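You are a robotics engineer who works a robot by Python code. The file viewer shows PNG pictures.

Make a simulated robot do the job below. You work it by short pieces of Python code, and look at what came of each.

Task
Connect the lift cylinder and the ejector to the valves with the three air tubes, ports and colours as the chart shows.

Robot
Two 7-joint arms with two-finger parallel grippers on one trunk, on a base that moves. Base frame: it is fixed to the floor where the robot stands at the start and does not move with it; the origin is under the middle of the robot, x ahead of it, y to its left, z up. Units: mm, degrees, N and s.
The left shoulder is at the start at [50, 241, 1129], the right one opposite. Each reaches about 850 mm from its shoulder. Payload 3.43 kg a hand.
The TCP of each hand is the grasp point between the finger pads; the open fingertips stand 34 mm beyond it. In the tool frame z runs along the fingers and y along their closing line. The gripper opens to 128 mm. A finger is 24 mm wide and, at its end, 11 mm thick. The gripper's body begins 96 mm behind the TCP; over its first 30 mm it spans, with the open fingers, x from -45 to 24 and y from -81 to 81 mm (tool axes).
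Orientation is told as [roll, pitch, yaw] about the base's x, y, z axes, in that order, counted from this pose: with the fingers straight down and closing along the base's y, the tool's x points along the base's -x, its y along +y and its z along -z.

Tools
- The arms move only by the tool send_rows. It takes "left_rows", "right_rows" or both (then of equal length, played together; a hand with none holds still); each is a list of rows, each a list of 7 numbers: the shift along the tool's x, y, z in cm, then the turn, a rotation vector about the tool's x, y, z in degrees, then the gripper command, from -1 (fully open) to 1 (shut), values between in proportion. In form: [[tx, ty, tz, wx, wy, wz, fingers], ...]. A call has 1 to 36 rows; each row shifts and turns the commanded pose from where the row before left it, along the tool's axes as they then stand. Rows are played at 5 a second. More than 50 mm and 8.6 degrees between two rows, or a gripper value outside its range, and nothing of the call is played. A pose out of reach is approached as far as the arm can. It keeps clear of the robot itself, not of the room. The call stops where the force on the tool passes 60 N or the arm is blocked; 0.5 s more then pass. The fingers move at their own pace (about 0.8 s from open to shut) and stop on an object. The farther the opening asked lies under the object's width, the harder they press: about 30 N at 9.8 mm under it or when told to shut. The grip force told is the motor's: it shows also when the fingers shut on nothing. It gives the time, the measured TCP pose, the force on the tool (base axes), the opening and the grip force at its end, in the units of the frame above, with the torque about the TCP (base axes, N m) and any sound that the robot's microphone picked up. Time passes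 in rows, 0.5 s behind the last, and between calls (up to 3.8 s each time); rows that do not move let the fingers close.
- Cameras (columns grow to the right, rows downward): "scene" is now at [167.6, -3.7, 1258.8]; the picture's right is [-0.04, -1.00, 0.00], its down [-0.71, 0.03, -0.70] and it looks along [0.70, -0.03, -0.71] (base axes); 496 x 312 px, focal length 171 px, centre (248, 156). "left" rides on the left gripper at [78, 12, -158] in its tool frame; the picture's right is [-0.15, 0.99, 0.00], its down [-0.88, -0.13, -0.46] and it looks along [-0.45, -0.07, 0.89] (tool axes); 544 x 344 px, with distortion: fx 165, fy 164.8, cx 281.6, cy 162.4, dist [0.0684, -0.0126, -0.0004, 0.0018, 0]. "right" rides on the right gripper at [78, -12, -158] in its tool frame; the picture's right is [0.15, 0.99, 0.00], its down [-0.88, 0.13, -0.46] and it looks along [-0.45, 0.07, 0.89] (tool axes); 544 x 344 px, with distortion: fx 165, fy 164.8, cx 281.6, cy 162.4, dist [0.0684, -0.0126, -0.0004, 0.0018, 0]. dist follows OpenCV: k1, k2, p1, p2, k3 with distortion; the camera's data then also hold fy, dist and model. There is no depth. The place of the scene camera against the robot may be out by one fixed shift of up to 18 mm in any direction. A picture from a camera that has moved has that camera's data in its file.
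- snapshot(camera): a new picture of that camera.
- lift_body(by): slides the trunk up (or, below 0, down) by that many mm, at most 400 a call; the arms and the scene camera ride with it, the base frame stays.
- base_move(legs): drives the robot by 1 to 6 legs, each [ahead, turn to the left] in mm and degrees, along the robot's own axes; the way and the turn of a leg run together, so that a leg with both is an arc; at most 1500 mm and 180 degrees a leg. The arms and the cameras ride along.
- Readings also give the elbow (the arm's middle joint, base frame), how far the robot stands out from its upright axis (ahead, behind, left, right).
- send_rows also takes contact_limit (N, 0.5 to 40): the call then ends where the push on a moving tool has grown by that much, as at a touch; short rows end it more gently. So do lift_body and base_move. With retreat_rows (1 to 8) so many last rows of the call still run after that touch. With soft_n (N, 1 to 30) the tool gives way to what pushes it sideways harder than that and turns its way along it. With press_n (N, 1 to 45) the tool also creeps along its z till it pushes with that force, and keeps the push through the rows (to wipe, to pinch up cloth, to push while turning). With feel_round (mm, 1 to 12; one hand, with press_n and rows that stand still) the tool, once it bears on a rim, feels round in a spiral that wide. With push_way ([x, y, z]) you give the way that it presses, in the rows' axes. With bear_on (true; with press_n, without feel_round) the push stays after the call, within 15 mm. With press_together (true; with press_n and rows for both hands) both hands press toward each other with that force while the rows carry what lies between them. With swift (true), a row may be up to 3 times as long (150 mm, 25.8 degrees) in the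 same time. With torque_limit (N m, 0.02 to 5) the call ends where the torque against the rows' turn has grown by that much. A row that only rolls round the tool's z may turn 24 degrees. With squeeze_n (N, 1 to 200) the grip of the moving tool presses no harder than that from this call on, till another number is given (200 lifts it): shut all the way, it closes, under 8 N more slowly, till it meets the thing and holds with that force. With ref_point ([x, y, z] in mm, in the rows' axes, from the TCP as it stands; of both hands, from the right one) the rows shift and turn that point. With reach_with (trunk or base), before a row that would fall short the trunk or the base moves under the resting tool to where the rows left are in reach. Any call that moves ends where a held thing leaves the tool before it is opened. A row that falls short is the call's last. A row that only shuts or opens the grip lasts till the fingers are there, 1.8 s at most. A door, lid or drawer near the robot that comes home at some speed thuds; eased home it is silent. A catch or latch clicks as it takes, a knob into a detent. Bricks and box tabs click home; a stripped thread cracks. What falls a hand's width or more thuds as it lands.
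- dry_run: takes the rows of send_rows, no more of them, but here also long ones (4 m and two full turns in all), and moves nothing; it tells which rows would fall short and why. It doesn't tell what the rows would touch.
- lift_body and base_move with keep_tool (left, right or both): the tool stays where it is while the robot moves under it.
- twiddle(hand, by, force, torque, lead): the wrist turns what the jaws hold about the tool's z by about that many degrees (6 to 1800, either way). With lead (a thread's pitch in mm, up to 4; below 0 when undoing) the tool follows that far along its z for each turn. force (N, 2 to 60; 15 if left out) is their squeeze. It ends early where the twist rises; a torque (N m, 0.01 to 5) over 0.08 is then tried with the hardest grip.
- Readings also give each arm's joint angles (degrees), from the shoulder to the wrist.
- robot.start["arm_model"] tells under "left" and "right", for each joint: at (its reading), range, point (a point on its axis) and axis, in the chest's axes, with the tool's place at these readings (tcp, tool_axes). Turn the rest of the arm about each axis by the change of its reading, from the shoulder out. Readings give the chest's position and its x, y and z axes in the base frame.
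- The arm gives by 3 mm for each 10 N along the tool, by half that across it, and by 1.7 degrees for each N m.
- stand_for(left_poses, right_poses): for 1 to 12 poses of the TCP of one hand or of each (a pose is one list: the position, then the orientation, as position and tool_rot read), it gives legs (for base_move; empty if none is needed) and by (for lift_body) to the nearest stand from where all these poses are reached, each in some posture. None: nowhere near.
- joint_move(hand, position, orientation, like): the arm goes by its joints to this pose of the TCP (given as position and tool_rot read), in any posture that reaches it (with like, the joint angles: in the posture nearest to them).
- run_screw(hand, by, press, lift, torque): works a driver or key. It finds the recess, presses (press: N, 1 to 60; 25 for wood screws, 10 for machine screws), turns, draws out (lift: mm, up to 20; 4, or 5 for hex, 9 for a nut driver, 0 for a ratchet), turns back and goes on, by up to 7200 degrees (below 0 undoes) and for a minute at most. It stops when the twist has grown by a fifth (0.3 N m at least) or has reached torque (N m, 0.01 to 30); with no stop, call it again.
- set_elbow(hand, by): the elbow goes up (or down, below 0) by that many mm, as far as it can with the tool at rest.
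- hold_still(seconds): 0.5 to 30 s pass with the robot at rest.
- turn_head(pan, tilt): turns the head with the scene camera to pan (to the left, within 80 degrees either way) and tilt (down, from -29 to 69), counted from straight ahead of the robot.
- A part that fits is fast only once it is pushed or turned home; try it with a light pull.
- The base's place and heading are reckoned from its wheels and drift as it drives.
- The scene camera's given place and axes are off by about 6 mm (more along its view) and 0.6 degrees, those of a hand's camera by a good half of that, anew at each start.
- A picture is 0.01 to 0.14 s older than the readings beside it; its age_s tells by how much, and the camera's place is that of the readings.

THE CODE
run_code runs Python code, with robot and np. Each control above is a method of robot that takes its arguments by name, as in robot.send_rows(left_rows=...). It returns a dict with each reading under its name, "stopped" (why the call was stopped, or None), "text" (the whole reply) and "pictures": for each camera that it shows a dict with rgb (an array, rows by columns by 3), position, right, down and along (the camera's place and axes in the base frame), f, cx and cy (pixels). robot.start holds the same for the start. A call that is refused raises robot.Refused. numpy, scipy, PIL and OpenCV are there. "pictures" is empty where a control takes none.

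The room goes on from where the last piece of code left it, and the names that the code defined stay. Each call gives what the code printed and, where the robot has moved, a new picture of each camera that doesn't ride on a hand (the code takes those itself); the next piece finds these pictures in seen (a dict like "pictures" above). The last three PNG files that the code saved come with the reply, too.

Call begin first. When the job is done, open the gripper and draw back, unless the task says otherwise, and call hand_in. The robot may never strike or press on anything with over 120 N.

Request:
begin()

```text
The code runs in /workdir/runs/start0.
t: 0.0
left_position: [288.7, 235.7, 1196.0]
left_tool_rot: [0.0, 0.1, 0.1]
left_force: [-0.3, 0.2, 0.3]
left_ft_torque: [0.02, 0.03, 0.0]
left_grip_width: 128.1
left_gripper_force: 0.0
left_joint angles: [-1.8, 139.0, 42.1, 109.4, -30.8, 98.2, -135.4]
left_elbow: [72.2, 434.3, 1368.7]
right_position: [301.4, -37.4, 1170.4]
right_tool_rot: [0.1, 0.0, 0.0]
right_force: [-0.6, 0.6, 0.8]
right_ft_torque: [-0.02, 0.01, -0.02]
right_grip_width: 127.9
right_gripper_force: 0.1
right_joint angles: [119.0, 16.6, -67.9, 99.1, -55.0, 112.1, -84.8]
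right_elbow: [312.0, -312.3, 1281.3]
trunk travel left (down, up): [-300.0, 101.0]
robot x, y, heading: [-0.8, 1.3, 0.1]
stands out: [374.0, 280.0, 508.0, 374.0]
chest position: [0.4, 0.1, 1129.1]
chest axes: [[1.0, 0.0, 0.0], [0.0, 1.0, 0.0], [0.0, 0.0, 1.0]]
head pan, tilt: [-2.2, 45.5]
at 0 s; pictures: scene
```

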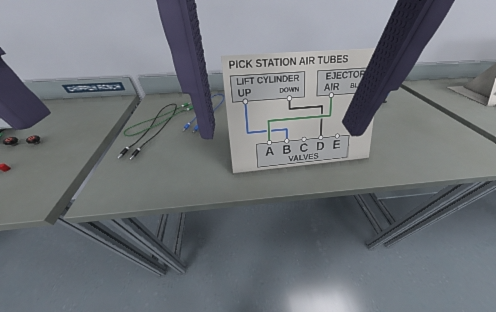

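```python
from PIL import Image
import cv2, json
print({k:v for k,v in robot.start.items() if k not in('pictures',)})
def save(p,name,s=2):
    im=Image.fromarray(p['rgb']); im=im.resize((int(im.width*s),int(im.height*s)),Image.LANCZOS); im.save(name)
for c in ['scene','left','right']:
    r=robot.snapshot(camera=c)
    p=r['pictures'][c]
    print(c,{k:v for k,v in p.items() if k!='rgb'})
    save(p,c+'.png',2.5)
```

```text
{'stopped': None, 'text': 't: 0.0\nleft_position: [288.7, 235.7, 1196.0]\nleft_tool_rot: [0.0, 0.1, 0.1]\nleft_force: [-0.3, 0.2, 0.3]\nleft_ft_torque: [0.02, 0.03, 0.0]\nleft_grip_width: 128.1\nleft_gripper_force: 0.0\nleft_joint angles: [-1.8, 139.0, 42.1, 109.4, -30.8, 98.2, -135.4]\nleft_elbow: [72.2, 434.3, 1368.7]\nright_position: [301.4, -37.4, 1170.4]\nright_tool_rot: [0.1, 0.0, 0.0]\nright_force: [-0.6, 0.6, 0.8]\nright_ft_torque: [-0.02, 0.01, -0.02]\nright_grip_width: 127.9\nright_gripper_force: 0.1\nright_joint angles: [119.0, 16.6, -67.9, 99.1, -55.0, 112.1, -84.8]\nright_elbow: [312.0, -312.3, 1281.3]\ntrunk travel left (down, up): [-300.0, 101.0]\nrobot x, y, heading: [-0.8, 1.3, 0.1]\nstands out: [374.0, 280.0, 508.0, 374.0]\nchest position: [0.4, 0.1, 1129.1]\nchest axes: [[1.0, 0.0, 0.0], [0.0, 1.0, 0.0], [0.0, 0.0, 1.0]]\nhead pan, tilt: [-2.2, 45.5]', 't': 0.0, 'left_position': [288.7, 235.7, 1196.0], 'left_tool_rot': [0.0, 0.1, 0.1], 'left_force': [-0.3, 0.2, 0.3], 'left_ft_torque': [0.02, 0.03, 0.0], 'left_grip_width': 128.1, 'left_gripper_force': 0.0, 'left_joint angles': [-1.8, 139.0, 42.1, 109.4, -30.8, 98.2, -135.4], 'left_elbow': [72.2, 434.3, 1368.7], 'right_position': [301.4, -37.4, 1170.4], 'right_tool_rot': [0.1, 0.0, 0.0], 'right_force': [-0.6, 0.6, 0.8], 'right_ft_torque': [-0.02, 0.01, -0.02], 'right_grip_width': 127.9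, 'right_gripper_force': 0.1, 'right_joint angles': [119.0, 16.6, -67.9, 99.1, -55.0, 112.1, -84.8], 'right_elbow': [312.0, -312.3, 1281.3], 'trunk travel left (down, up)': [-300.0, 101.0], 'robot x, y, heading': [-0.8, 1.3, 0.1], 'stands out': [374.0, 280.0, 508.0, 374.0], 'chest position': [0.4, 0.1, 1129.1], 'chest axes': [[1.0, 0.0, 0.0], [0.0, 1.0, 0.0], [0.0, 0.0, 1.0]], 'head pan, tilt': [-2.2, 45.5], 'arm_model': {'left': {'at': [-1.75, 138.98, 42.09, 109.36, -30.83, 98.25, -135.42], 'range': [[-66.0, 170.0], [-23.0, 147.0], [-147.0, 147.0], [2.0, 144.0], [-164.0, 164.0], [-115.0, 115.0], [-172.0, 172.0]], 'point': [[50.0, 176.7, 0.0], [50.0, 241.1, 0.0], [52.1, 302.2, 70.1], [72.3, 434.5, 242.1], [145.4, 376.8, 272.9], [289.2, 235.1, 302.1], [289.2, 235.1, 247.1]], 'axis': [[0.0, -1.0, 0.0], [0.9995, 0.0, -0.0306], [-0.0231, -0.6563, -0.7542], [0.655, 0.56, -0.5073], [-0.7049, 0.6947, -0.1434], [0.7019, 0.7122, -0.0001], [0.0001, 0.0, 1.0]], 'slides': [False, False, False, False, False, False, False], 'tcp': [289.1, 235.1, 66.1], 'tool_axes': [[-1.0, 0.0, 0.0001], [0.0, 1.0, 0.0], [-0.0001, 0.0, -1.0]]}, 'right': {'at': [119.05, 16.59, -67.88, 99.06, -55.01, 112.13, -84.78], 'range': [[-66.0, 170.0], [-23.0, 147.0], [-147.0, 147.0], [2.0, 144.0], [-164.0, 164.0], [-115.0, 115.0], [-172.0, 172.0]], 'point': [[50.0, -176.8, 0.0], [50.0, -241.2, 0.0], [127.9, -267.7, 43.3], [310.7, -311.9, 153.4], [319.3, -226.2, 200.4], [302.1, -38.2, 277.6], [302.2, -38.1, 222.6]], 'axis': [[0.0, -1.0, 0.0], [0.4855, 0.0, -0.8742], [0.8379, -0.2854, 0.4653], [-0.5437, -0.3609, 0.7577], [-0.0842, 0.9217, 0.3787], [-0.9959, -0.0906, -0.001], [0.0008, 0.0022, -1.0]], 'slides': [False, False, False, False, False, False, False], 'tcp': [302.3, -37.7, 41.6], 'tool_axes': [[-1.0, 0.0004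, -0.0008], [0.0004, 1.0, 0.0022], [0.0008, 0.0022, -1.0]]}}}
scene {'position': array([ 167.6,   -3.7, 1258.8]), 'right': array([-0.0376, -0.9993,  0.    ]), 'down': array([-0.7128,  0.0268, -0.7009]), 'along': array([ 0.7004, -0.0263, -0.7133]), 'f': 171.3, 'cx': 248.0, 'cy': 156.0, 'age_s': 0.031}
left {'position': array([ 211.8,  245.9, 1353.2]), 'right': array([0.1461, 0.9892, 0.0013]), 'down': array([ 0.8812, -0.1307,  0.4544]), 'along': array([ 0.4497, -0.0653, -0.8908]), 'f': 165.0, 'cx': 281.6, 'cy': 162.4, 'fy': 164.8, 'dist': array([ 0.0684, -0.0126, -0.0004,  0.0018,  0.    ]), 'model': 'radial', 'age_s': 0.035}
right {'position': array([ 223.4,  -50.7, 1329.4]), 'right': array([-0.1453,  0.9894,  0.0041]), 'down': array([0.8798, 0.1274, 0.4579]), 'along': array([ 0.4525,  0.0701, -0.889 ]), 'f': 165.0, 'cx': 281.6, 'cy': 162.4, 'fy': 164.8, 'dist': array([ 0.0684, -0.0126, -0.0004,  0.0018,  0.    ]), 'model': 'radial', 'age_s': 0.026}
at 0 s; pictures: scene.png, left.png, right.png
```

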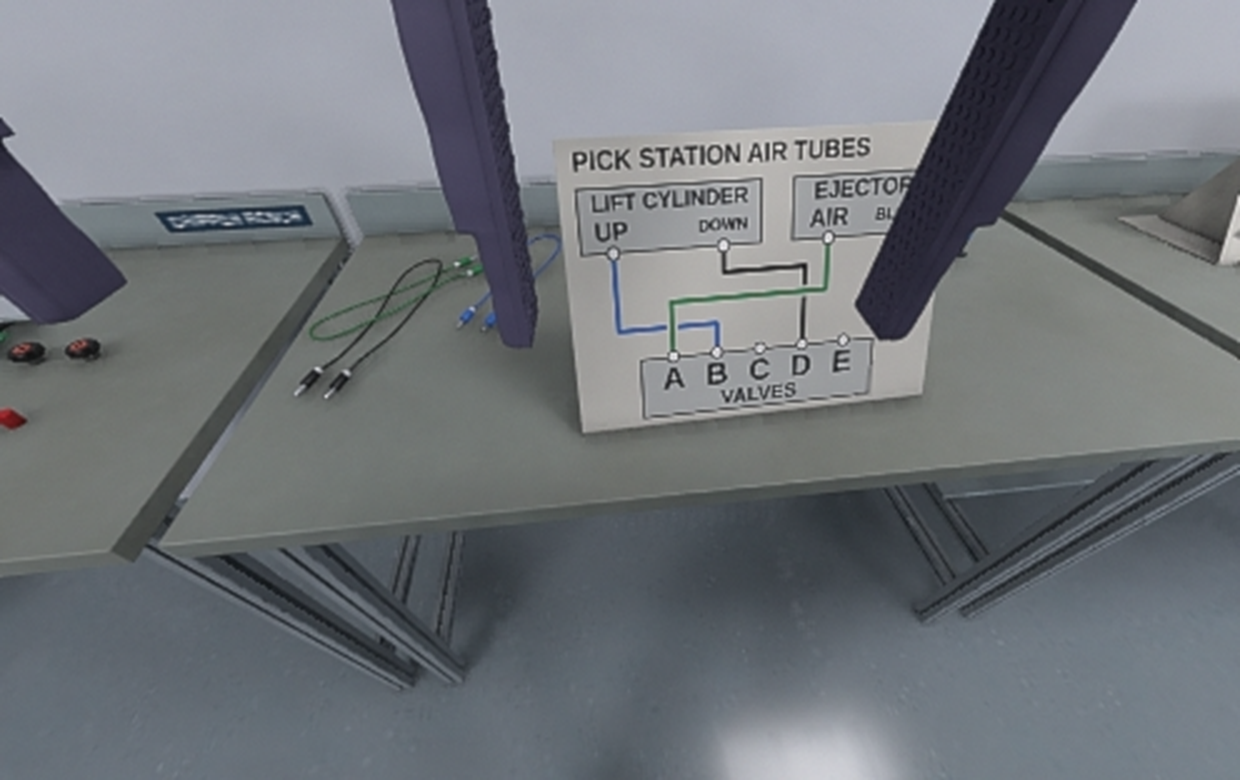

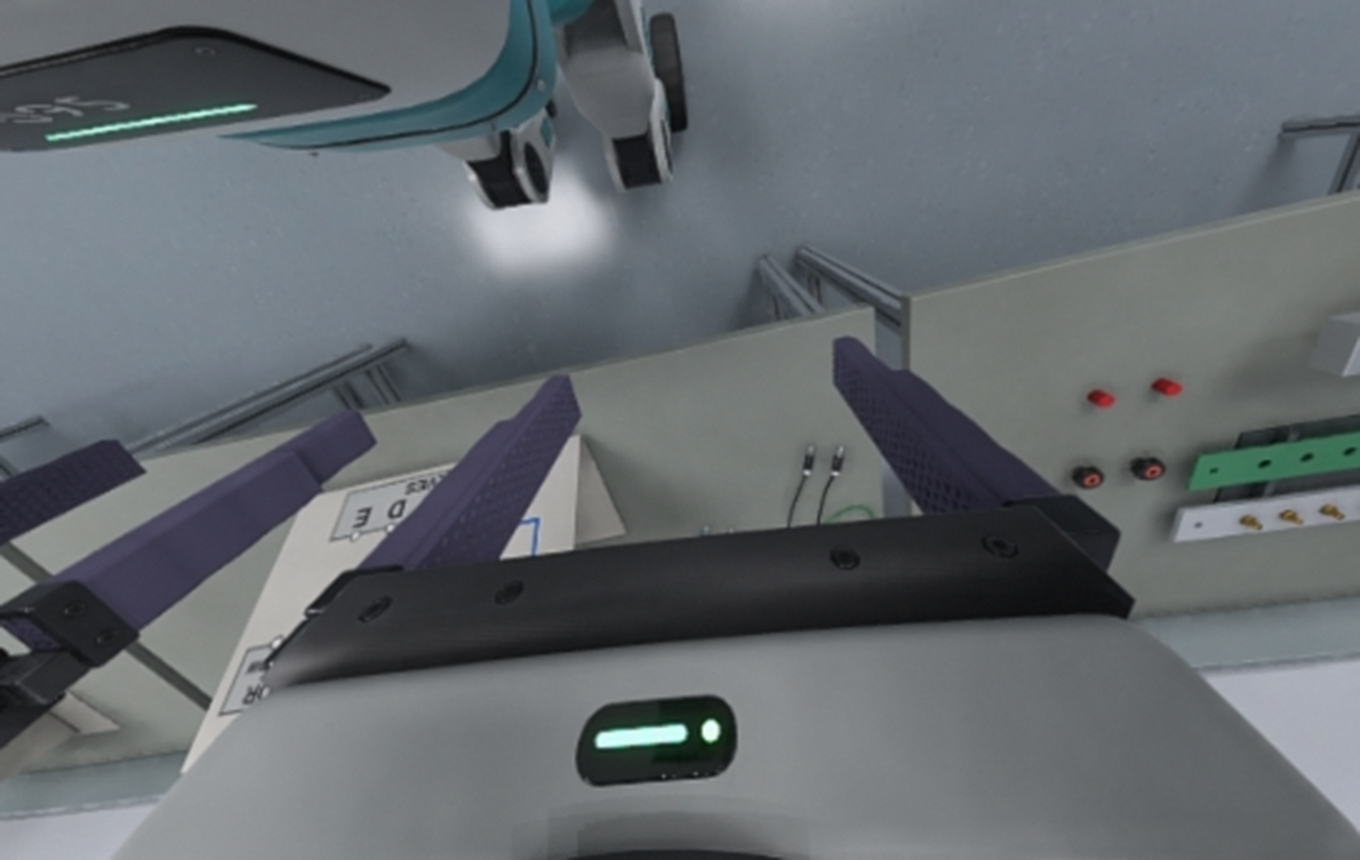

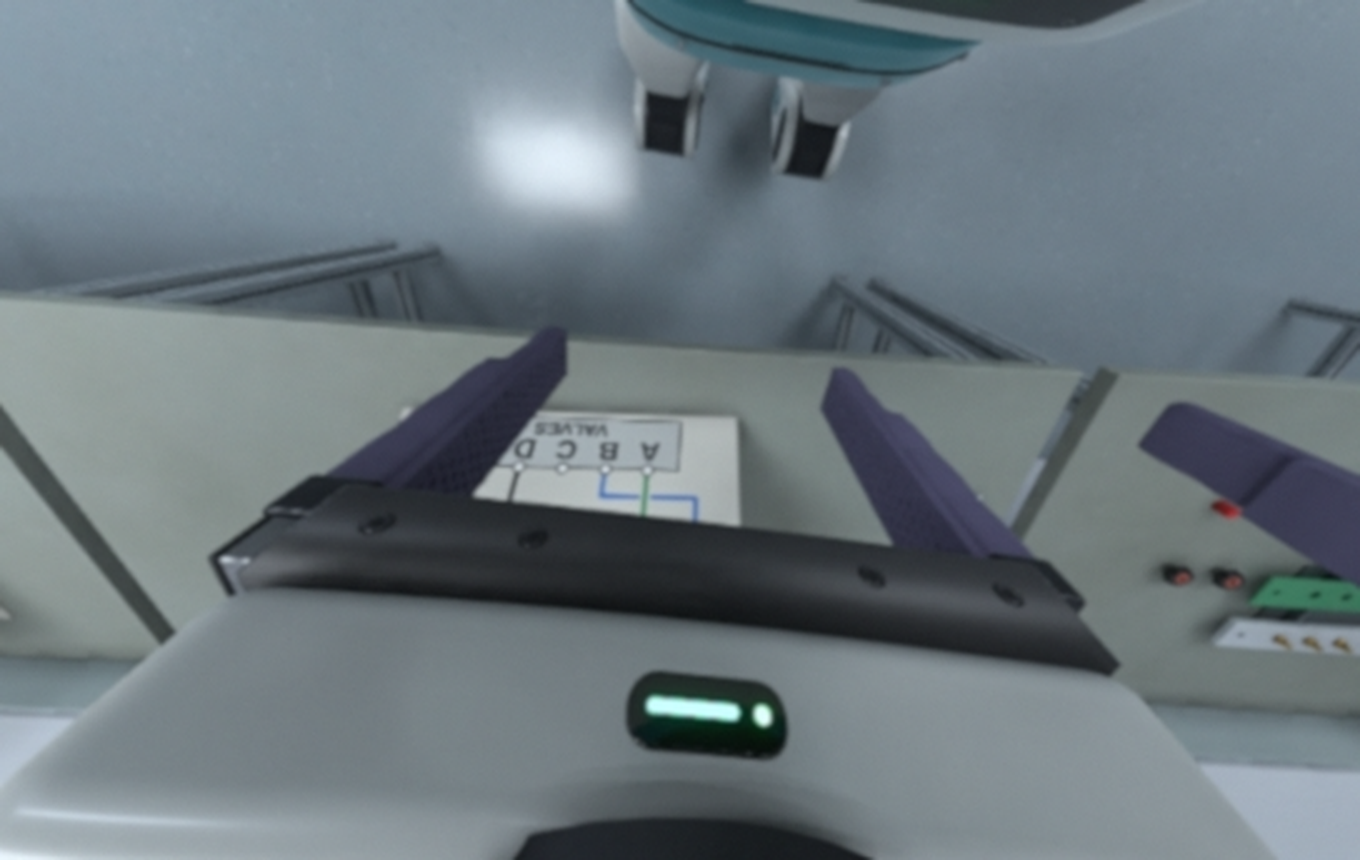

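```python
from scipy.spatial.transform import Rotation as Rot
R0=np.diag([-1.,1,-1])
def rpy2R(rpy): return Rot.from_euler('xyz',rpy,degrees=True).as_matrix()@R0
def R2rpy(R): return Rot.from_matrix(R@R0.T).as_euler('xyz',degrees=True)
S={}
def upd(r):
    for k,v in r.items():
        if k not in('pictures','text'): S[k]=v
    return r
upd(robot.start)
def show(r,keys=('position','tool_rot','force','grip_width','gripper_force'),h=('left','right')):
    if isinstance(h,str): h=(h,)
    for hh in h:
        print(hh,' '.join(f"{k}={r.get(hh+'_'+k)}" for k in keys))
    if r.get('stopped'): print('STOPPED',r['stopped'])
def snap(c,name=None,s=2.5):
    r=upd(robot.snapshot(camera=c)); p=r['pictures'][c]
    if name: save(p,name,s)
    return p
ims=[]
for pan,tilt in [(-45,35),(0,25),(45,35)]:
    r=upd(robot.turn_head(pan=pan,tilt=tilt))
    p=snap('scene',f'pan{pan}.png',2.5)
print(r['text'])
```

```text
t: 4.7
left_position: [288.7, 235.7, 1196.0]
left_tool_rot: [0.0, 0.1, 0.1]
left_force: [-0.6, -0.2, -0.1]
left_ft_torque: [-0.02, -0.03, -0.01]
left_grip_width: 128.1
left_gripper_force: 0.1
left_joint angles: [-1.8, 139.0, 42.1, 109.4, -30.8, 98.2, -135.4]
left_elbow: [72.2, 434.3, 1368.7]
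right_position: [301.4, -37.4, 1170.4]
right_tool_rot: [0.1, 0.0, 0.0]
right_force: [-0.4, -0.4, -0.5]
right_ft_torque: [0.0, 0.01, -0.02]
right_grip_width: 127.9
right_gripper_force: 0.0
right_joint angles: [119.0, 16.6, -67.9, 99.1, -55.0, 112.1, -84.8]
right_elbow: [312.0, -312.3, 1281.3]
trunk travel left (down, up): [-300.0, 101.0]
robot x, y, heading: [-0.8, 1.3, 0.1]
stands out: [374.0, 280.0, 508.0, 374.0]
chest position: [0.4, 0.1, 1129.2]
chest axes: [[1.0, 0.0, 0.0], [0.0, 1.0, 0.0], [0.0, 0.0, 1.0]]
head pan, tilt: [45.1, 35.0]
at 5 s; pictures: scene, pan-45.png, pan0.png, pan45.png
```

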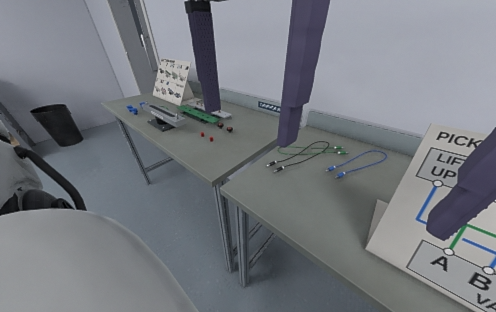

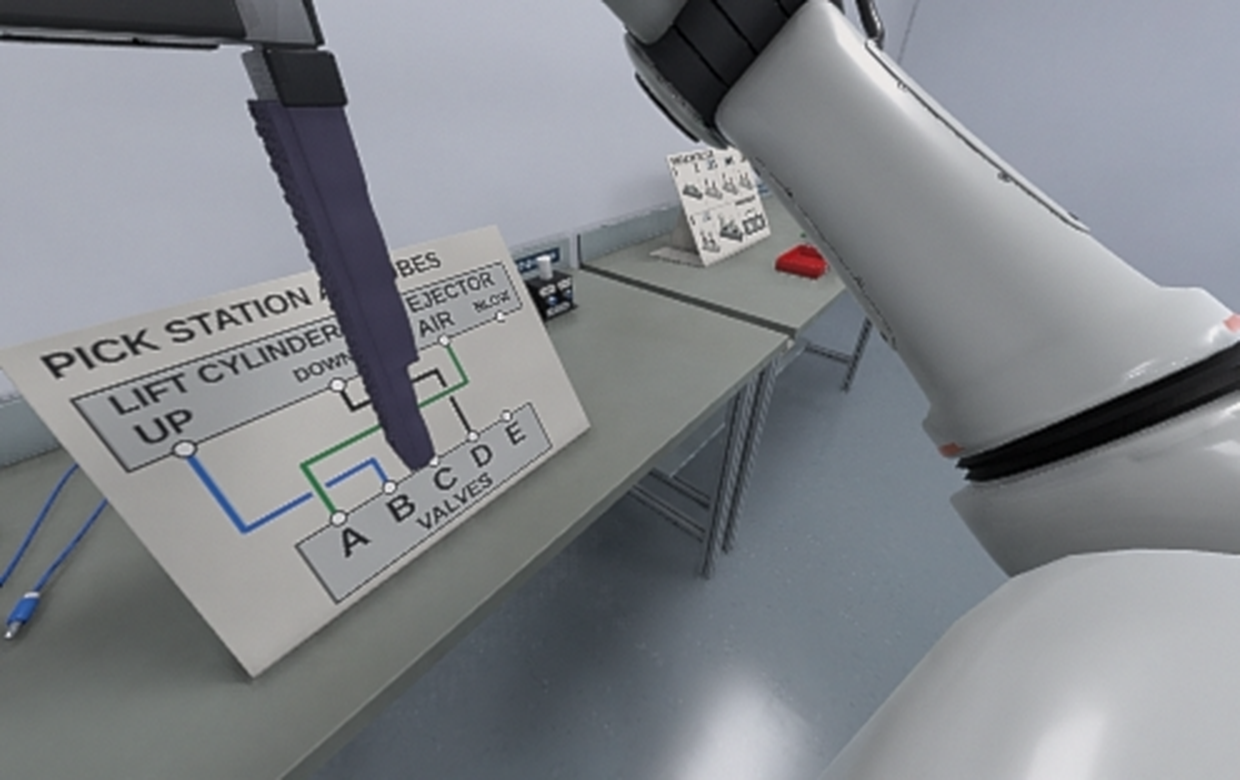

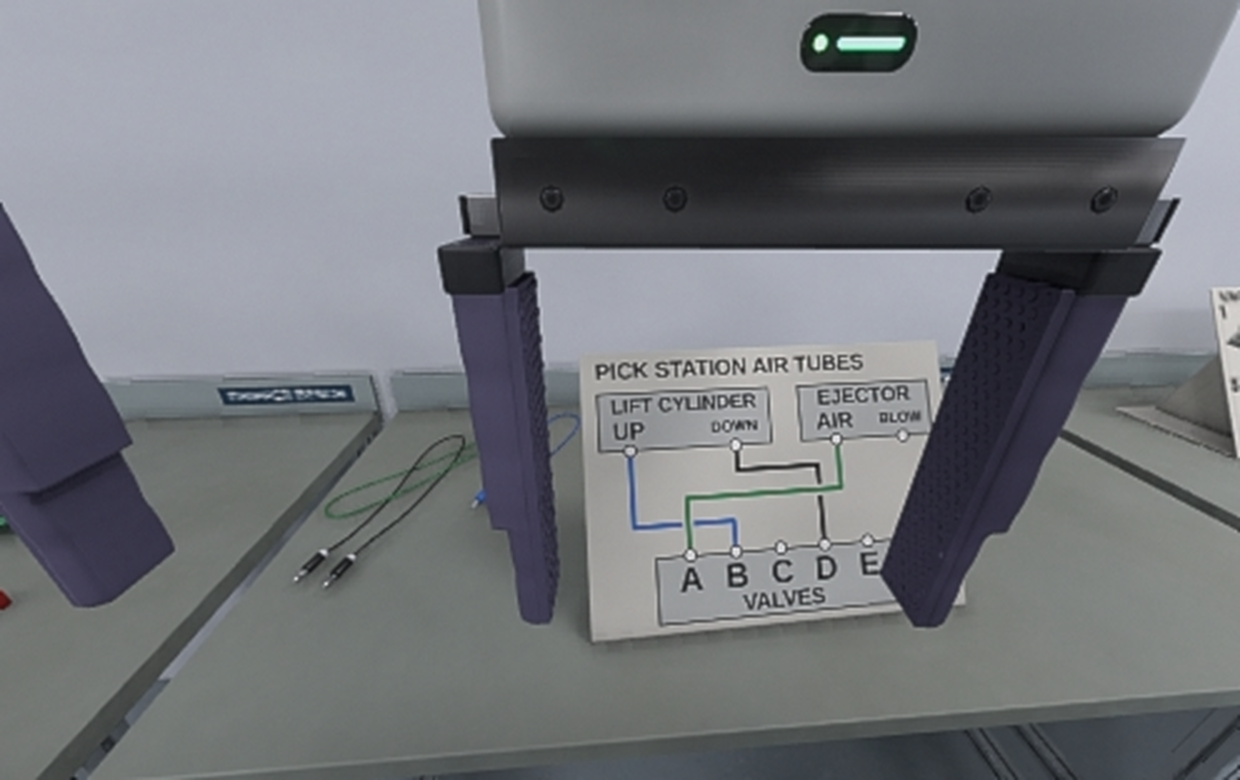

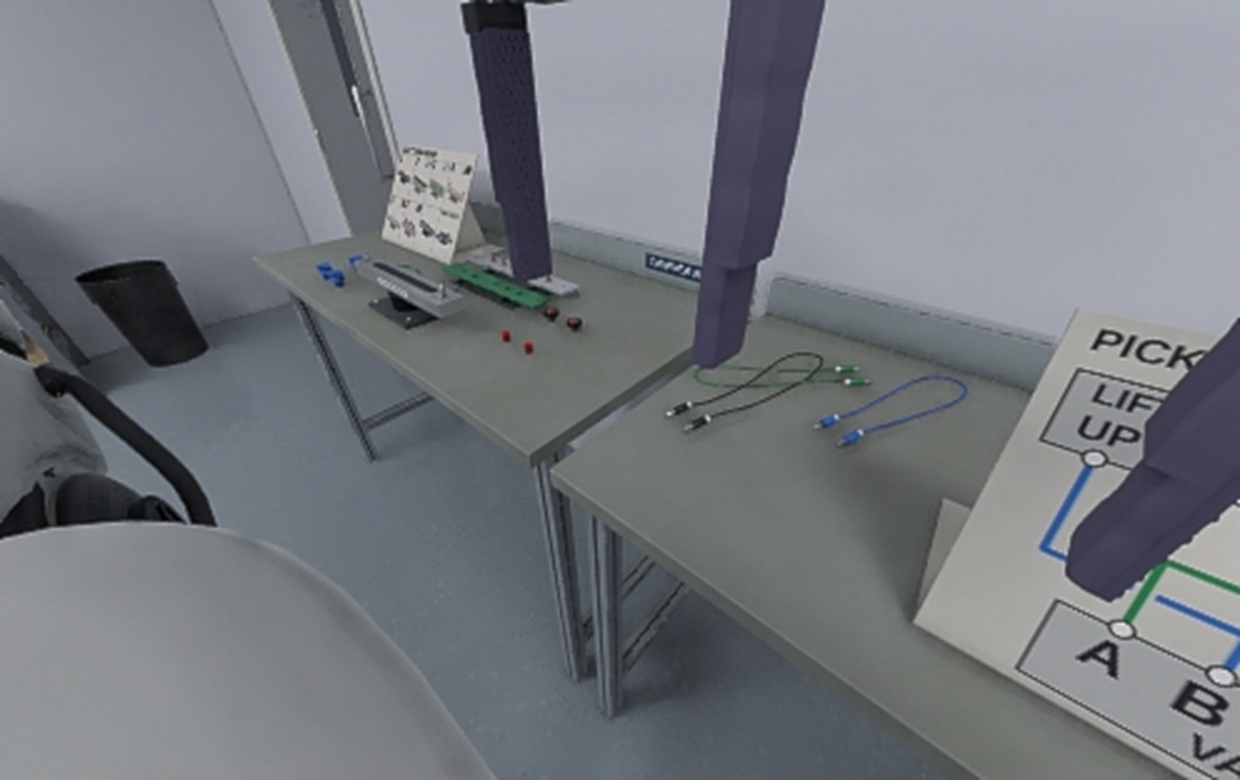

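```python
def ray(p,u,v):
    if 'dist' in p:
        K=np.array([[p['f'],0,p['cx']],[0,p['fy'],p['cy']],[0,0,1]])
        xy=cv2.undistortPointsIter(np.array([[[u,v]]],float),K,np.array(p['dist'],float),None,None,(cv2.TERM_CRITERIA_COUNT|cv2.TERM_CRITERIA_EPS,100,1e-9))[0,0]
    else: xy=((u-p['cx'])/p['f'],(v-p['cy'])/p['f'])
    d=xy[0]*np.array(p['right'])+xy[1]*np.array(p['down'])+np.array(p['along'])
    return np.array(p['position'],float),d/np.linalg.norm(d)
def proj(p,X):
    X=np.atleast_2d(np.array(X,float))-p['position']
    c=np.stack([X@p['right'],X@p['down'],X@p['along']],1)
    x=c[:,0]/c[:,2];y=c[:,1]/c[:,2]
    if 'dist' in p:
        k1,k2,p1,p2,k3=p['dist'];r2=x*x+y*y;f=1+k1*r2+k2*r2**2+k3*r2**3
        x,y=x*f+2*p1*x*y+p2*(r2+2*x*x),y*f+p1*(r2+2*y*y)+2*p2*x*y
    return np.stack([p['f']*x+p['cx'],p.get('fy',p['f'])*y+p['cy']],1)
def tri(obs):
    A=np.zeros((3,3));b=np.zeros(3);rs=[]
    for p,u,v in obs:
        o,d=ray(p,u,v);M=np.eye(3)-np.outer(d,d);A+=M;b+=M@o;rs.append((o,M))
    X=np.linalg.solve(A,b)
    return X,[round(float(np.linalg.norm(M@(X-o))),1) for o,M in rs]
def onz(p,u,v,z):
    o,d=ray(p,u,v);return o+d*(z-o[2])/d[2]
np.set_printoptions(precision=1,suppress=True)
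upd(robot.turn_head(pan=-2.2,tilt=45.5))
ps=snap('scene');pl=snap('left');pr=snap('right')
k=2.5
print(tri([(ps,583/k,432/k),(pr,738/k,416/k),(pl,580/k,436/k)]))
print(tri([(ps,160/k,545/k),(pl,873/k,307/k)]))
print(tri([(ps,297/k,394/k),(pl,810/k,447/k)]))
print(tri([(ps,84/k,348/k),(pl,1088/k,477/k),(pr,1178/k,575/k)]))
```

```text
(array([473. ,  36.1, 874.1]), [8.7, 10.5, 3.0])
(array([350.3, 418.3, 882.2]), [3.2, 3.2])
(array([485.2, 331.3, 943.3]), [4.3, 4.3])
(array([611. , 684.2, 898.7]), [11.5, 3.4, 11.0])
at 6 s; pictures: scene
```

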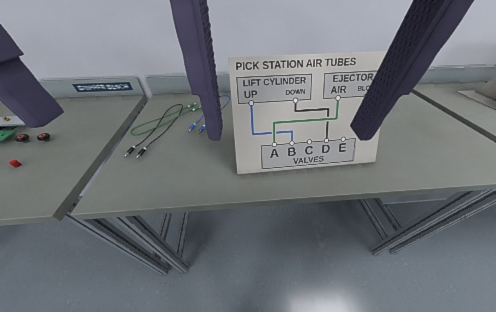

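```python
ps=robot.start['pictures']['scene']
print(tri([(ps,583/k,432/k),(pr,738/k,416/k),(pl,580/k,436/k)]))
print(tri([(ps,160/k,545/k),(pl,873/k,307/k)]))
print(tri([(ps,297/k,394/k),(pl,810/k,447/k)]))
print(tri([(ps,84/k,348/k),(pl,1088/k,477/k),(pr,1178/k,575/k)]))
for z in (870,):
  for n,(u,v) in dict(chartBL=(583,432),chartBR=(921,394),cornerL=(160,545),edgeR=(1240,440),backL=(362,237),backR=(1005,212),ej=(965,255),blk1=(297,394),blk2=(328,398),blue=(460,326),green=(480,262),gloop=(312,333)).items():
    print(n,onz(ps,u/k,v/k,z))
```

```text
(array([477.6,  31.4, 864.8]), [8.2, 8.6, 3.9])
(array([359.7, 422.1, 869.3]), [2.3, 2.3])
(array([503. , 334.3, 924.4]), [0.0, 0.0])
(array([627. , 693.3, 887.4]), [7.5, 3.4, 6.4])
chartBL [482.7  27.5 870. ]
chartBR [ 528.  -397.1  870. ]
cornerL [361.7 421.2 870. ]
edgeR [ 442.8 -722.4  870. ]
backL [988.8 471.8 870. ]
backR [1054.8 -865.9  870. ]
ej [ 874.2 -666.9  870. ]
blk1 [557.6 389.3 870. ]
blk2 [549.1 347.2 870. ]
blue [692.1 215.5 870. ]
green [882.  221.9 870. ]
gloop [683.3 428.3 870. ]
at 6 s; pictures: none, as the robot has not moved
```

```python
r=upd(robot.lift_body(by=95)); show(r)
upd(robot.turn_head(pan=-15,tilt=35))
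ps2=snap('scene','s.png',3)
print({k:v for k,v in ps2.items() if k!='rgb'})
```

```text
left position=[289.2, 236.2, 1289.4] tool_rot=[0.0, 0.2, 0.1] force=[-0.5, -0.1, 0.1] grip_width=128.1 gripper_force=0.1
right position=[303.0, -38.1, 1265.5] tool_rot=[0.1, 0.0, -0.1] force=[0.3, 0.7, -0.4] grip_width=127.9 gripper_force=0.1
{'position': array([ 173.9,  -28. , 1372.7]), 'right': array([-0.3, -1. ,  0. ]), 'down': array([-0.6,  0.1, -0.8]), 'along': array([ 0.8, -0.2, -0.6]), 'f': 171.3, 'cx': 248.0, 'cy': 156.0, 'age_s': 0.023}
at 9 s; pictures: scene, s.png
```

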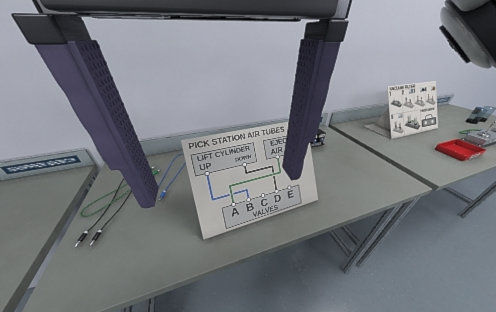

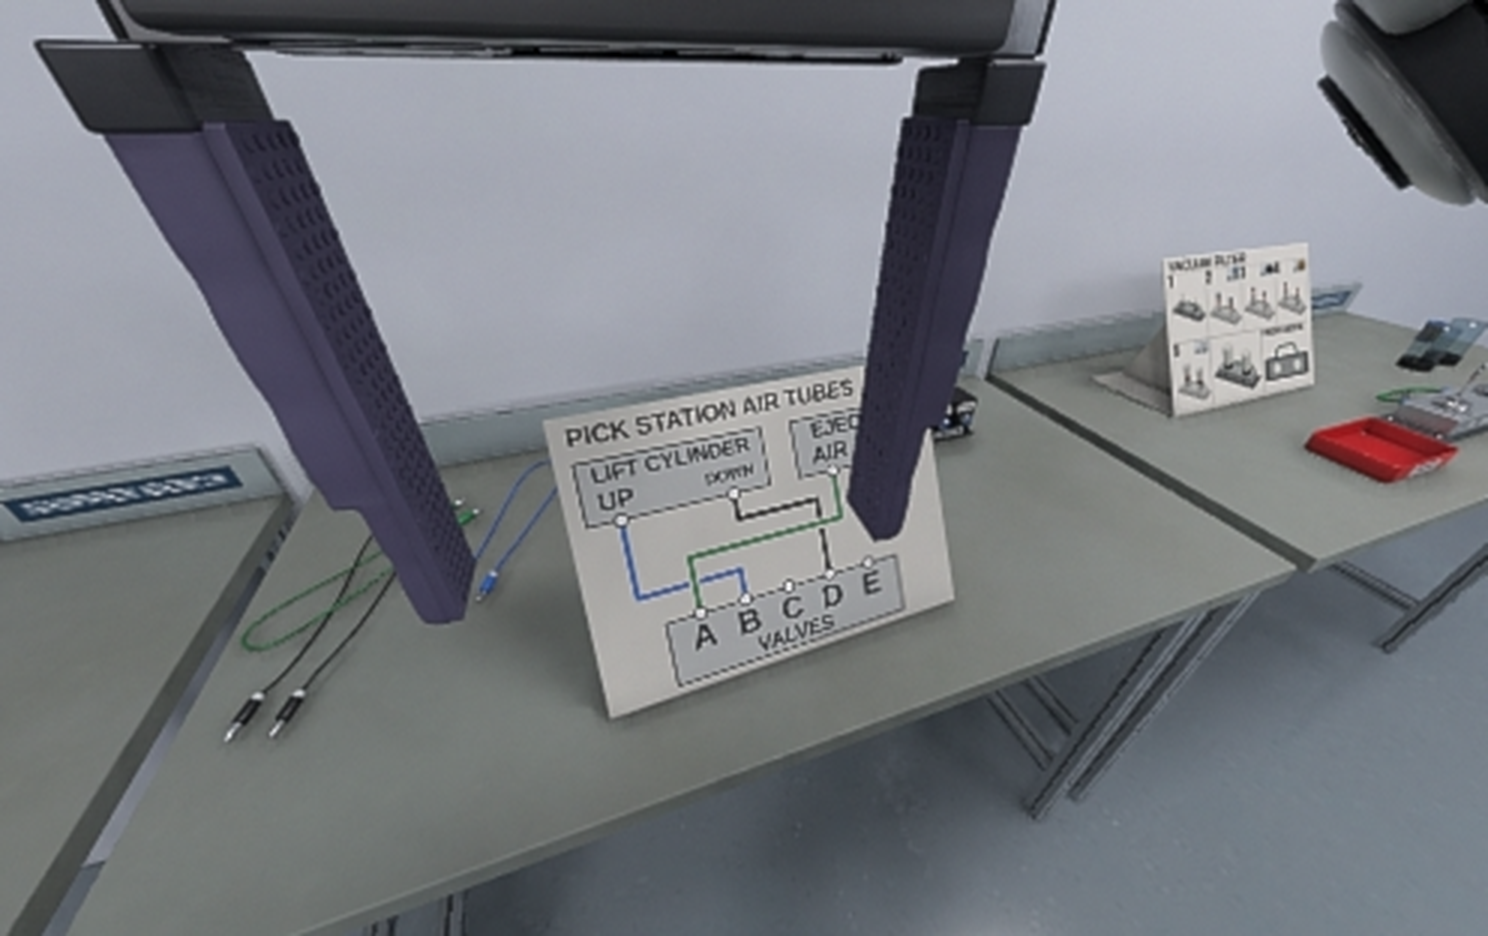

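```python
np.set_printoptions(precision=2,suppress=True)
print('TL',tri([(ps,553/k,141/k),(ps2,543/3,421/3)]))
print('BL',tri([(ps,583/k,432/k),(ps2,610/3,717/3)]))
print('BR',tri([(ps,921/k,394/k),(ps2,955/3,599/3)]))
print('blk1',tri([(ps,297/k,394/k),(ps2,226/3,740/3)]))
print('blk2',tri([(ps,328/k,398/k),(ps2,271/3,737/3)]))
print('blk2',tri([(ps,1005/k,212/k),(ps2,988/3,376/3)]))
def pose(h): return np.array(S[h+'_position'],float),rpy2R(S[h+'_tool_rot'])
G={'left':-1.,'right':-1.}
def g_of(w): return float(np.clip(1-2*w/128.,-1,1))
def mkrows(P,R,P1,R1,g,step=40,astep=7,nmin=1):
    rv=Rot.from_matrix(R.T@R1).as_rotvec()
    n=int(max(nmin,np.ceil(np.linalg.norm(P1-P)/step),np.ceil(np.degrees(np.linalg.norm(rv))/astep)))
    rows=[];Rc=R.copy();dR=Rot.from_rotvec(rv/n).as_matrix()
    for i in range(n):
        t=Rc.T@(P1-P)/n/10
        rows.append([*map(float,t),*map(float,np.degrees(rv/n)),g]);Rc=Rc@dR
    return rows
def path_rows(h,wps,g=None,step=40,astep=7,nmin=1):
    P,R=pose(h);rows=[]
    if g is None:g=G[h]
    for P1,R1 in wps:
        P1=P if P1 is None else np.array(P1,float)
        R1=R if R1 is None else (rpy2R(R1) if np.ndim(R1)==1 else np.array(R1))
        rows+=mkrows(P,R,P1,R1,g,step,astep,nmin);P,R=P1,R1
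    return rows
def dry(h,*wps):
    rows=path_rows(h,wps,step=200,astep=30)
    r=robot.dry_run(**{h+'_rows':rows});print(r['text'])
def go(h,P=None,R=None,g=None,step=40,astep=7,nmin=1,quiet=False,wps=None,**kw):
    if g is not None:G[h]=g
    rows=path_rows(h,wps or [(P,R)],None,step,astep,nmin)
    for i in range(0,len(rows),36):
        r=upd(robot.send_rows(**{h+'_rows':rows[i:i+36]},**kw))
        if r['stopped']:break
    if not quiet or r['stopped']:show(r,h=h)
    return r
dry('right',([450,-200,1350],[0,0,0]),([700,-200,1350],[0,0,0]))
dry('right',([450,-200,1350],[0,0,0]),([750,-200,1350],[0,-30,0]))
```

```text
TL (array([ 624.74,   43.53, 1134.19]), [0.6, 0.6])
BL (array([468.97,  26.77, 887.2 ]), [0.7, 0.7])
BR (array([ 514.77, -384.84,  882.98]), [1.5, 1.5])
blk1 (array([544.52, 378.59, 882.45]), [1.8, 1.8])
blk2 (array([538.04, 339.78, 880.66]), [2.1, 2.1])
blk2 (array([1011.63, -807.41,  896.84]), [12.6, 12.6])
right hand would fall short: row 3, 4 (row 3: joint 3, 6 at its end (1 is at the shoulder); short by 42.0 mm and 0.0 degrees; no clear posture reaches the last pose from here; it does with the base 300.0 mm ahead and 0.0 to the left; with reach_with the robot looks for a place from which the rows are in reach)
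right hand would fall short: row 4 (row 4: joint 7 at its end (1 is at the shoulder); short by 134.0 mm and 13.0 degrees; no clear posture reaches the last pose from here; it does with the base 200.0 mm ahead and 0.0 to the left; it does with the tool turned by [0.0, -30.0, 0.0] degrees about the base axes; with reach_with the robot looks for a place from which the rows are in reach)
at 9 s; pictures: scene
```

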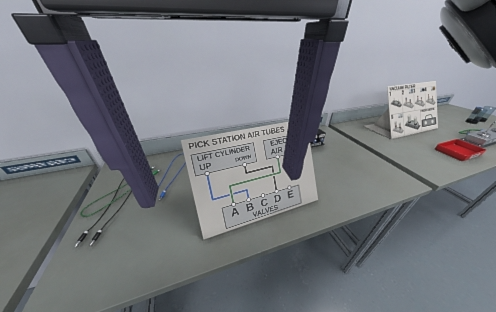

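```python
from scipy.optimize import least_squares
AM=robot.start['arm_model']
def fk(h,q):
    m=AM[h];R=np.eye(3);t=np.zeros(3);pts=[]
    for i in range(7):
        a=np.array(m['axis'][i]);a=a/np.linalg.norm(a);p=np.array(m['point'][i])
        pts.append(R@p+t)
        th=np.radians(q[i]-m['at'][i]);Kx=np.array([[0,-a[2],a[1]],[a[2],0,-a[0]],[-a[1],a[0],0]])
        Ri=np.eye(3)+np.sin(th)*Kx+(1-np.cos(th))*Kx@Kx
        t=R@(p-Ri@p)+t;R=R@Ri
    return R@np.array(m['tcp'])+t,R@np.array(m['tool_axes']).T,np.array(pts)
def chest(): return np.array(S['chest position']),np.array(S['chest axes']).T
def fkw(h,q,ch=None):
    c,A=ch or chest();P,R,pts=fk(h,q);return A@P+c,A@R,pts@A.T+c
def ik(h,P,R,q0,ch=None,w=0.02):
    rg=np.array(AM[h]['range']);lo=rg[:,0]+3;hi=rg[:,1]-3
    R=rpy2R(R) if np.ndim(R)==1 else R
    q0=np.clip(q0,lo+.1,hi-.1)
    def f(q):
        p,r,_=fkw(h,q,ch);return np.r_[p-P,np.degrees(Rot.from_matrix(R.T@r).as_rotvec())*3,(q-q0)*w]
    s=least_squares(f,q0,bounds=(lo,hi),max_nfev=60)
    return s.x,np.linalg.norm(s.fun[:6])
def iks(h,P,R,n=14,ch=None,seed=0):
    rg=np.array(AM[h]['range']);rng=np.random.default_rng(seed);out=[]
    for i in range(n):
        q,e=ik(h,np.array(P,float),R,rg[:,0]+(rg[:,1]-rg[:,0])*rng.uniform(.15,.85,7),ch)
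        if e<1.5: out.append((float(np.min(np.minimum(q-rg[:,0],rg[:,1]-q))),q))
    out.sort(key=lambda x:-x[0]);return out
for h in('left','right'):
    P,R,pts=fkw(h,S[h+'_joint angles']);print(P,R2rpy(R),pts)
def Rzx(z,x):
    z=np.array(z,float);z/=np.linalg.norm(z);x=np.array(x,float);x-=z*(x@z);x/=np.linalg.norm(x);return np.stack([x,np.cross(z,x),z],1)
np.set_printoptions(precision=1,suppress=True)
for P,R in [([700,-200,1270],Rzx([.7,0,-.7],[1,0,1])),([700,-200,1270],Rzx([.5,0,-.87],[1,0,1]))]:
    print(R2rpy(R))
    for m,q in iks('right',P,R)[:5]: print(round(m),q,fkw('right',q)[2][3])
```

```text
[ 289.74  234.73 1288.58] [-0.01  0.02 -0.04] [[  50.7   176.3  1222.7 ]
 [  50.7   240.7  1222.7 ]
 [  52.74  301.78 1292.82]
 [  72.81  434.03 1464.87]
 [ 145.98  376.37 1495.58]
 [ 289.91  234.76 1524.58]
 [ 289.89  234.75 1469.58]]
[ 303.01  -37.83 1263.92] [ 0.14 -0.06 -0.03] [[  50.7  -177.2  1222.7 ]
 [  50.7  -241.6  1222.7 ]
 [ 128.56 -268.12 1266.07]
 [ 311.28 -312.34 1376.29]
 [ 319.9  -226.55 1423.12]
 [ 302.78  -38.38 1499.92]
 [ 302.89  -38.27 1444.92]]
[  0.  45. 180.]
44 [ 116.6   28.6  -94.8   67.5 -100.2   71.4   41.3] [ 303.4 -372.3 1347.3]
43 [ 121.6   27.8 -104.1   67.5  -93.7   66.8   41.9] [ 294.5 -369.1 1367. ]
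25 [  95.2   23.2  -54.2   67.5 -129.6   90.1   32.6] [ 339.8 -348.6 1260.8]
22 [  92.4   21.1  -48.    67.5   45.3  -92.7 -149.7] [ 344.5 -339.2 1248.3]
22 [  91.8   20.5  -46.5   67.5   44.   -93.3 -150.3] [ 345.6 -336.6 1245.5]
[  0.   29.9 180. ]
33 [ 119.3   14.3 -102.3   38.1  -80.5   81.9   23.2] [ 319.  -299.1 1368.2]
32 [118.4  14.4 -99.5  38.1 -83.1  82.8  23.3] [ 320.7 -299.8 1364.9]
22 [ 108.2   13.3  -67.2   38.  -112.8   93.    21.9] [ 339.  -294.7 1325.6]
15 [ 101.4    8.4  -41.2   38.  -138.   100.    16.9] [ 350.3 -273.9 1298.2]
11 [ 103.6   10.6  -50.8   38.1   51.6  -97.6 -160.8] [ 346.6 -283.5 1307.3]
at 9 s; pictures: none, as the robot has not moved
```

```python
for s in (1,-1):
    dry('right',([430,-220,1290],[0,0,0]),([470,-220,1290],[0,20,s*90]),([550,-220,1300],[0,45,s*179]),([680,-200,1280],[0,45,s*179]))
```

```text
right hand would fall short: row 4, 5, 6, 7, 8, 9, 10, 11 (row 4: joint 6, 7 at its end (1 is at the shoulder); short by 5.0 mm and 9.0 degrees; another posture of the arm reaches the last pose; with reach_with the robot looks for a place from which the rows are in reach)
every row is in reach
at 9 s; pictures: scene
```

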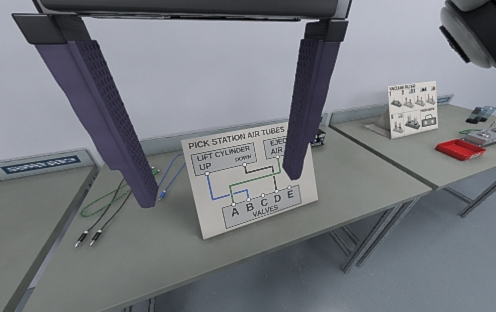

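```python
r=go('right',wps=[([430,-220,1290],[0,0,0]),([470,-220,1290],[0,20,-90]),([550,-220,1300],[0,45,-179]),([700,-200,1280],[0,35,-179])])
print(S['right_joint angles'])
pr1=snap('right','r.png',3)
```

```text
right position=[699.8, -199.7, 1280.1] tool_rot=[0.2, 35.0, -178.9] force=[-0.7, 0.2, -0.3] grip_width=127.9 gripper_force=0.0
[125.3, 17.9, -113.7, 48.6, -73.3, 72.5, 27.2]
at 18 s; pictures: scene, r.png
```

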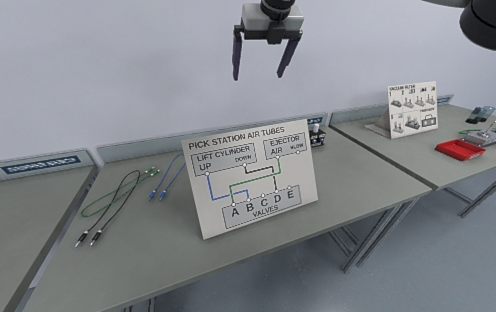

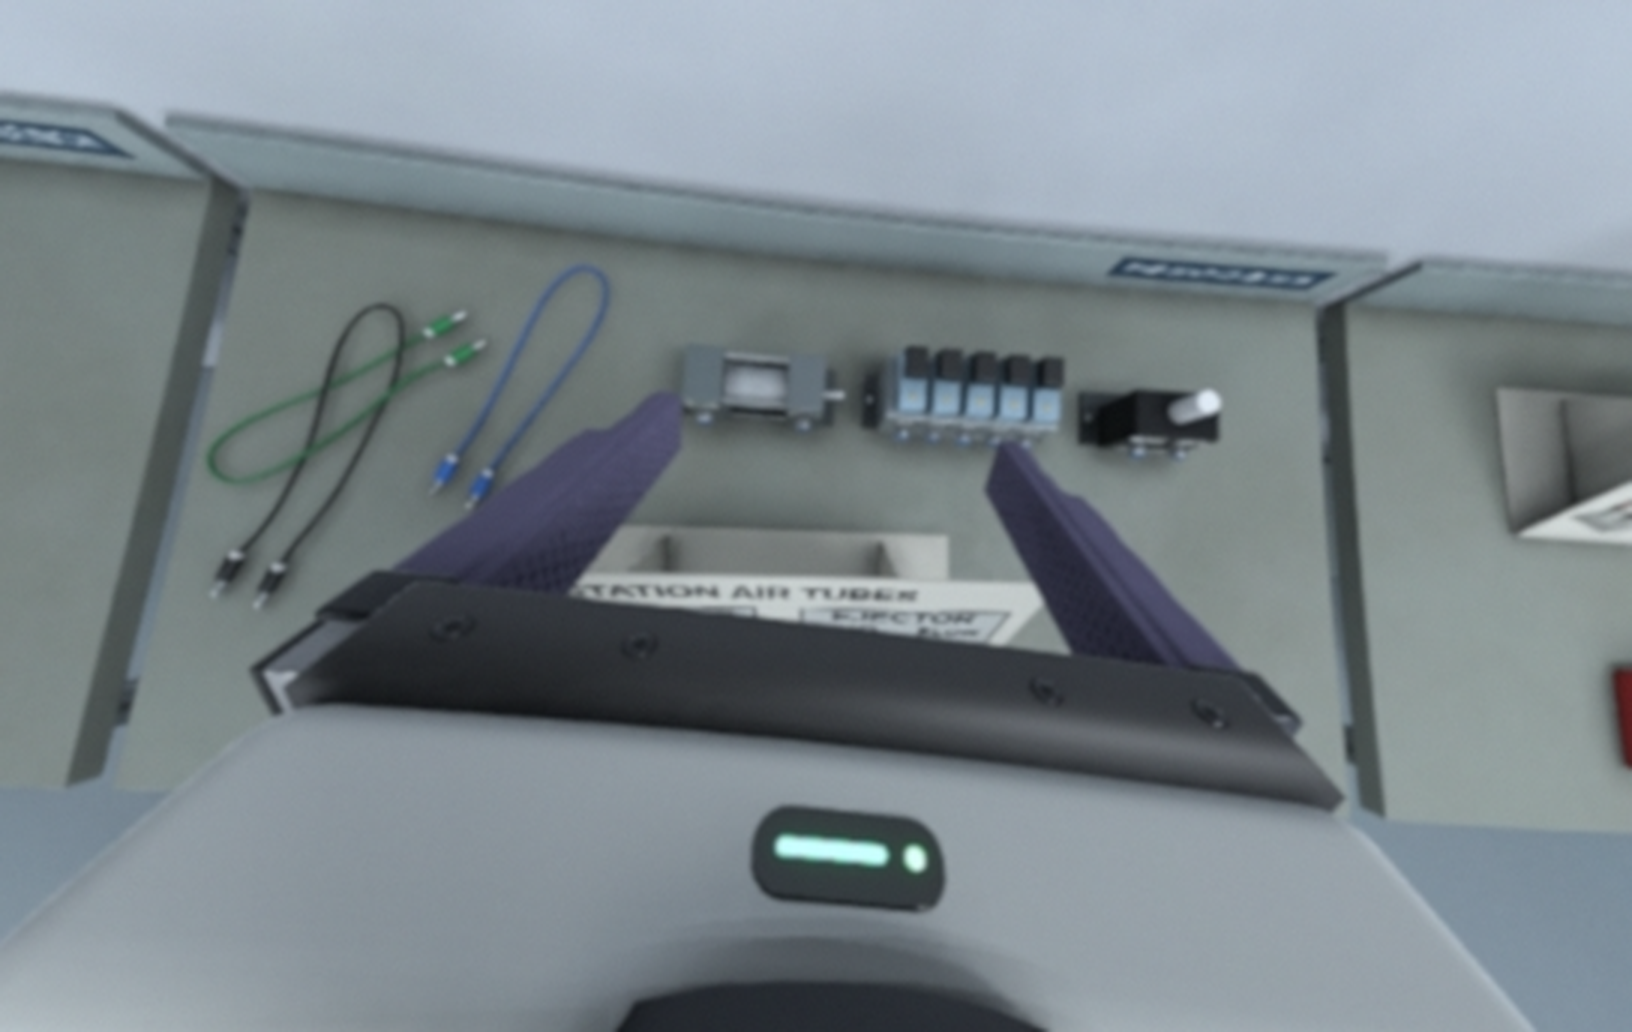

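```python
for n,(u,v,z) in dict(cylUP=(705,420,920),cylDN=(806,426,920),vA=(903,436,910),vE=(1028,445,910),ej1=(1138,453,920),ej2=(1181,456,920),footR=(948,536,882),footL=(625,526,882),topR=(1040,583,1134),topL=(590,573,1134),
   blk1tip=(215,594,886),blk1back=(238,552,886),blk2tip=(258,605,886),blk2back=(280,566,886),blu1tip=(434,492,886),blu1back=(453,455,886),blu2tip=(470,504,886),blu2back=(489,468,886),g1tip=(465,314,886),g1back=(425,334,886),g2tip=(487,342,886),g2back=(447,363,886),
   blueloop=(590,266,884),blackloop=(385,305,884),greenloop=(212,465,884),backL=(248,190,880),backR=(1318,305,880),frontL=(112,790,880),frontR=(1362,810,880)).items():
    print(n,onz(pr1,u/3,v/3,z))
def crop(p,u0,v0,u1,v1,s,name):
    im=Image.fromarray(p['rgb']).crop((u0,v0,u1,v1));im=im.resize((im.width*s,im.height*s),Image.BICUBIC);im.save(name)
crop(pr1,210,95,420,205,7,'c1.png');crop(pr1,55,75,215,215,8,'c2.png')
```

```text
cylUP [797.5 -63.2 920. ]
cylDN [ 808.6 -171.5  920. ]
vA [ 817.1 -281.8  910. ]
vE [ 829.  -426.8  910. ]
ej1 [ 835.9 -548.5  920. ]
ej2 [ 839.8 -597.7  920. ]
footR [ 713.6 -354.   882. ]
footL [673.7   9.3 882. ]
topR [ 672.8 -343.9 1134. ]
topL [ 641.5  -62.8 1134. ]
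blk1tip [558.7 362.8 886. ]
blk1back [600.  355.5 886. ]
blk2tip [552.7 324.7 886. ]
blk2back [591.3 316.9 886. ]
blu1tip [682.8 201.6 886. ]
blu1back [724.2 193.2 886. ]
blu2tip [675.3 165.3 886. ]
blu2back [715.9 156.  886. ]
g1tip [880.3 215.9 886. ]
g1back [850.2 249.1 886. ]
g2tip [853.3 187.9 886. ]
g2back [822.4 221.3 886. ]
blueloop [963.9 101.8 884. ]
blackloop [875.  295.1 884. ]
greenloop [680.4 402.9 884. ]
backL [975.5 453.1 880. ]
backR [1074.8 -791.1  880. ]
frontL [378.5 397.5 880. ]
frontR [ 481.7 -840.2  880. ]
at 18 s; pictures: c1.png, c2.png
```

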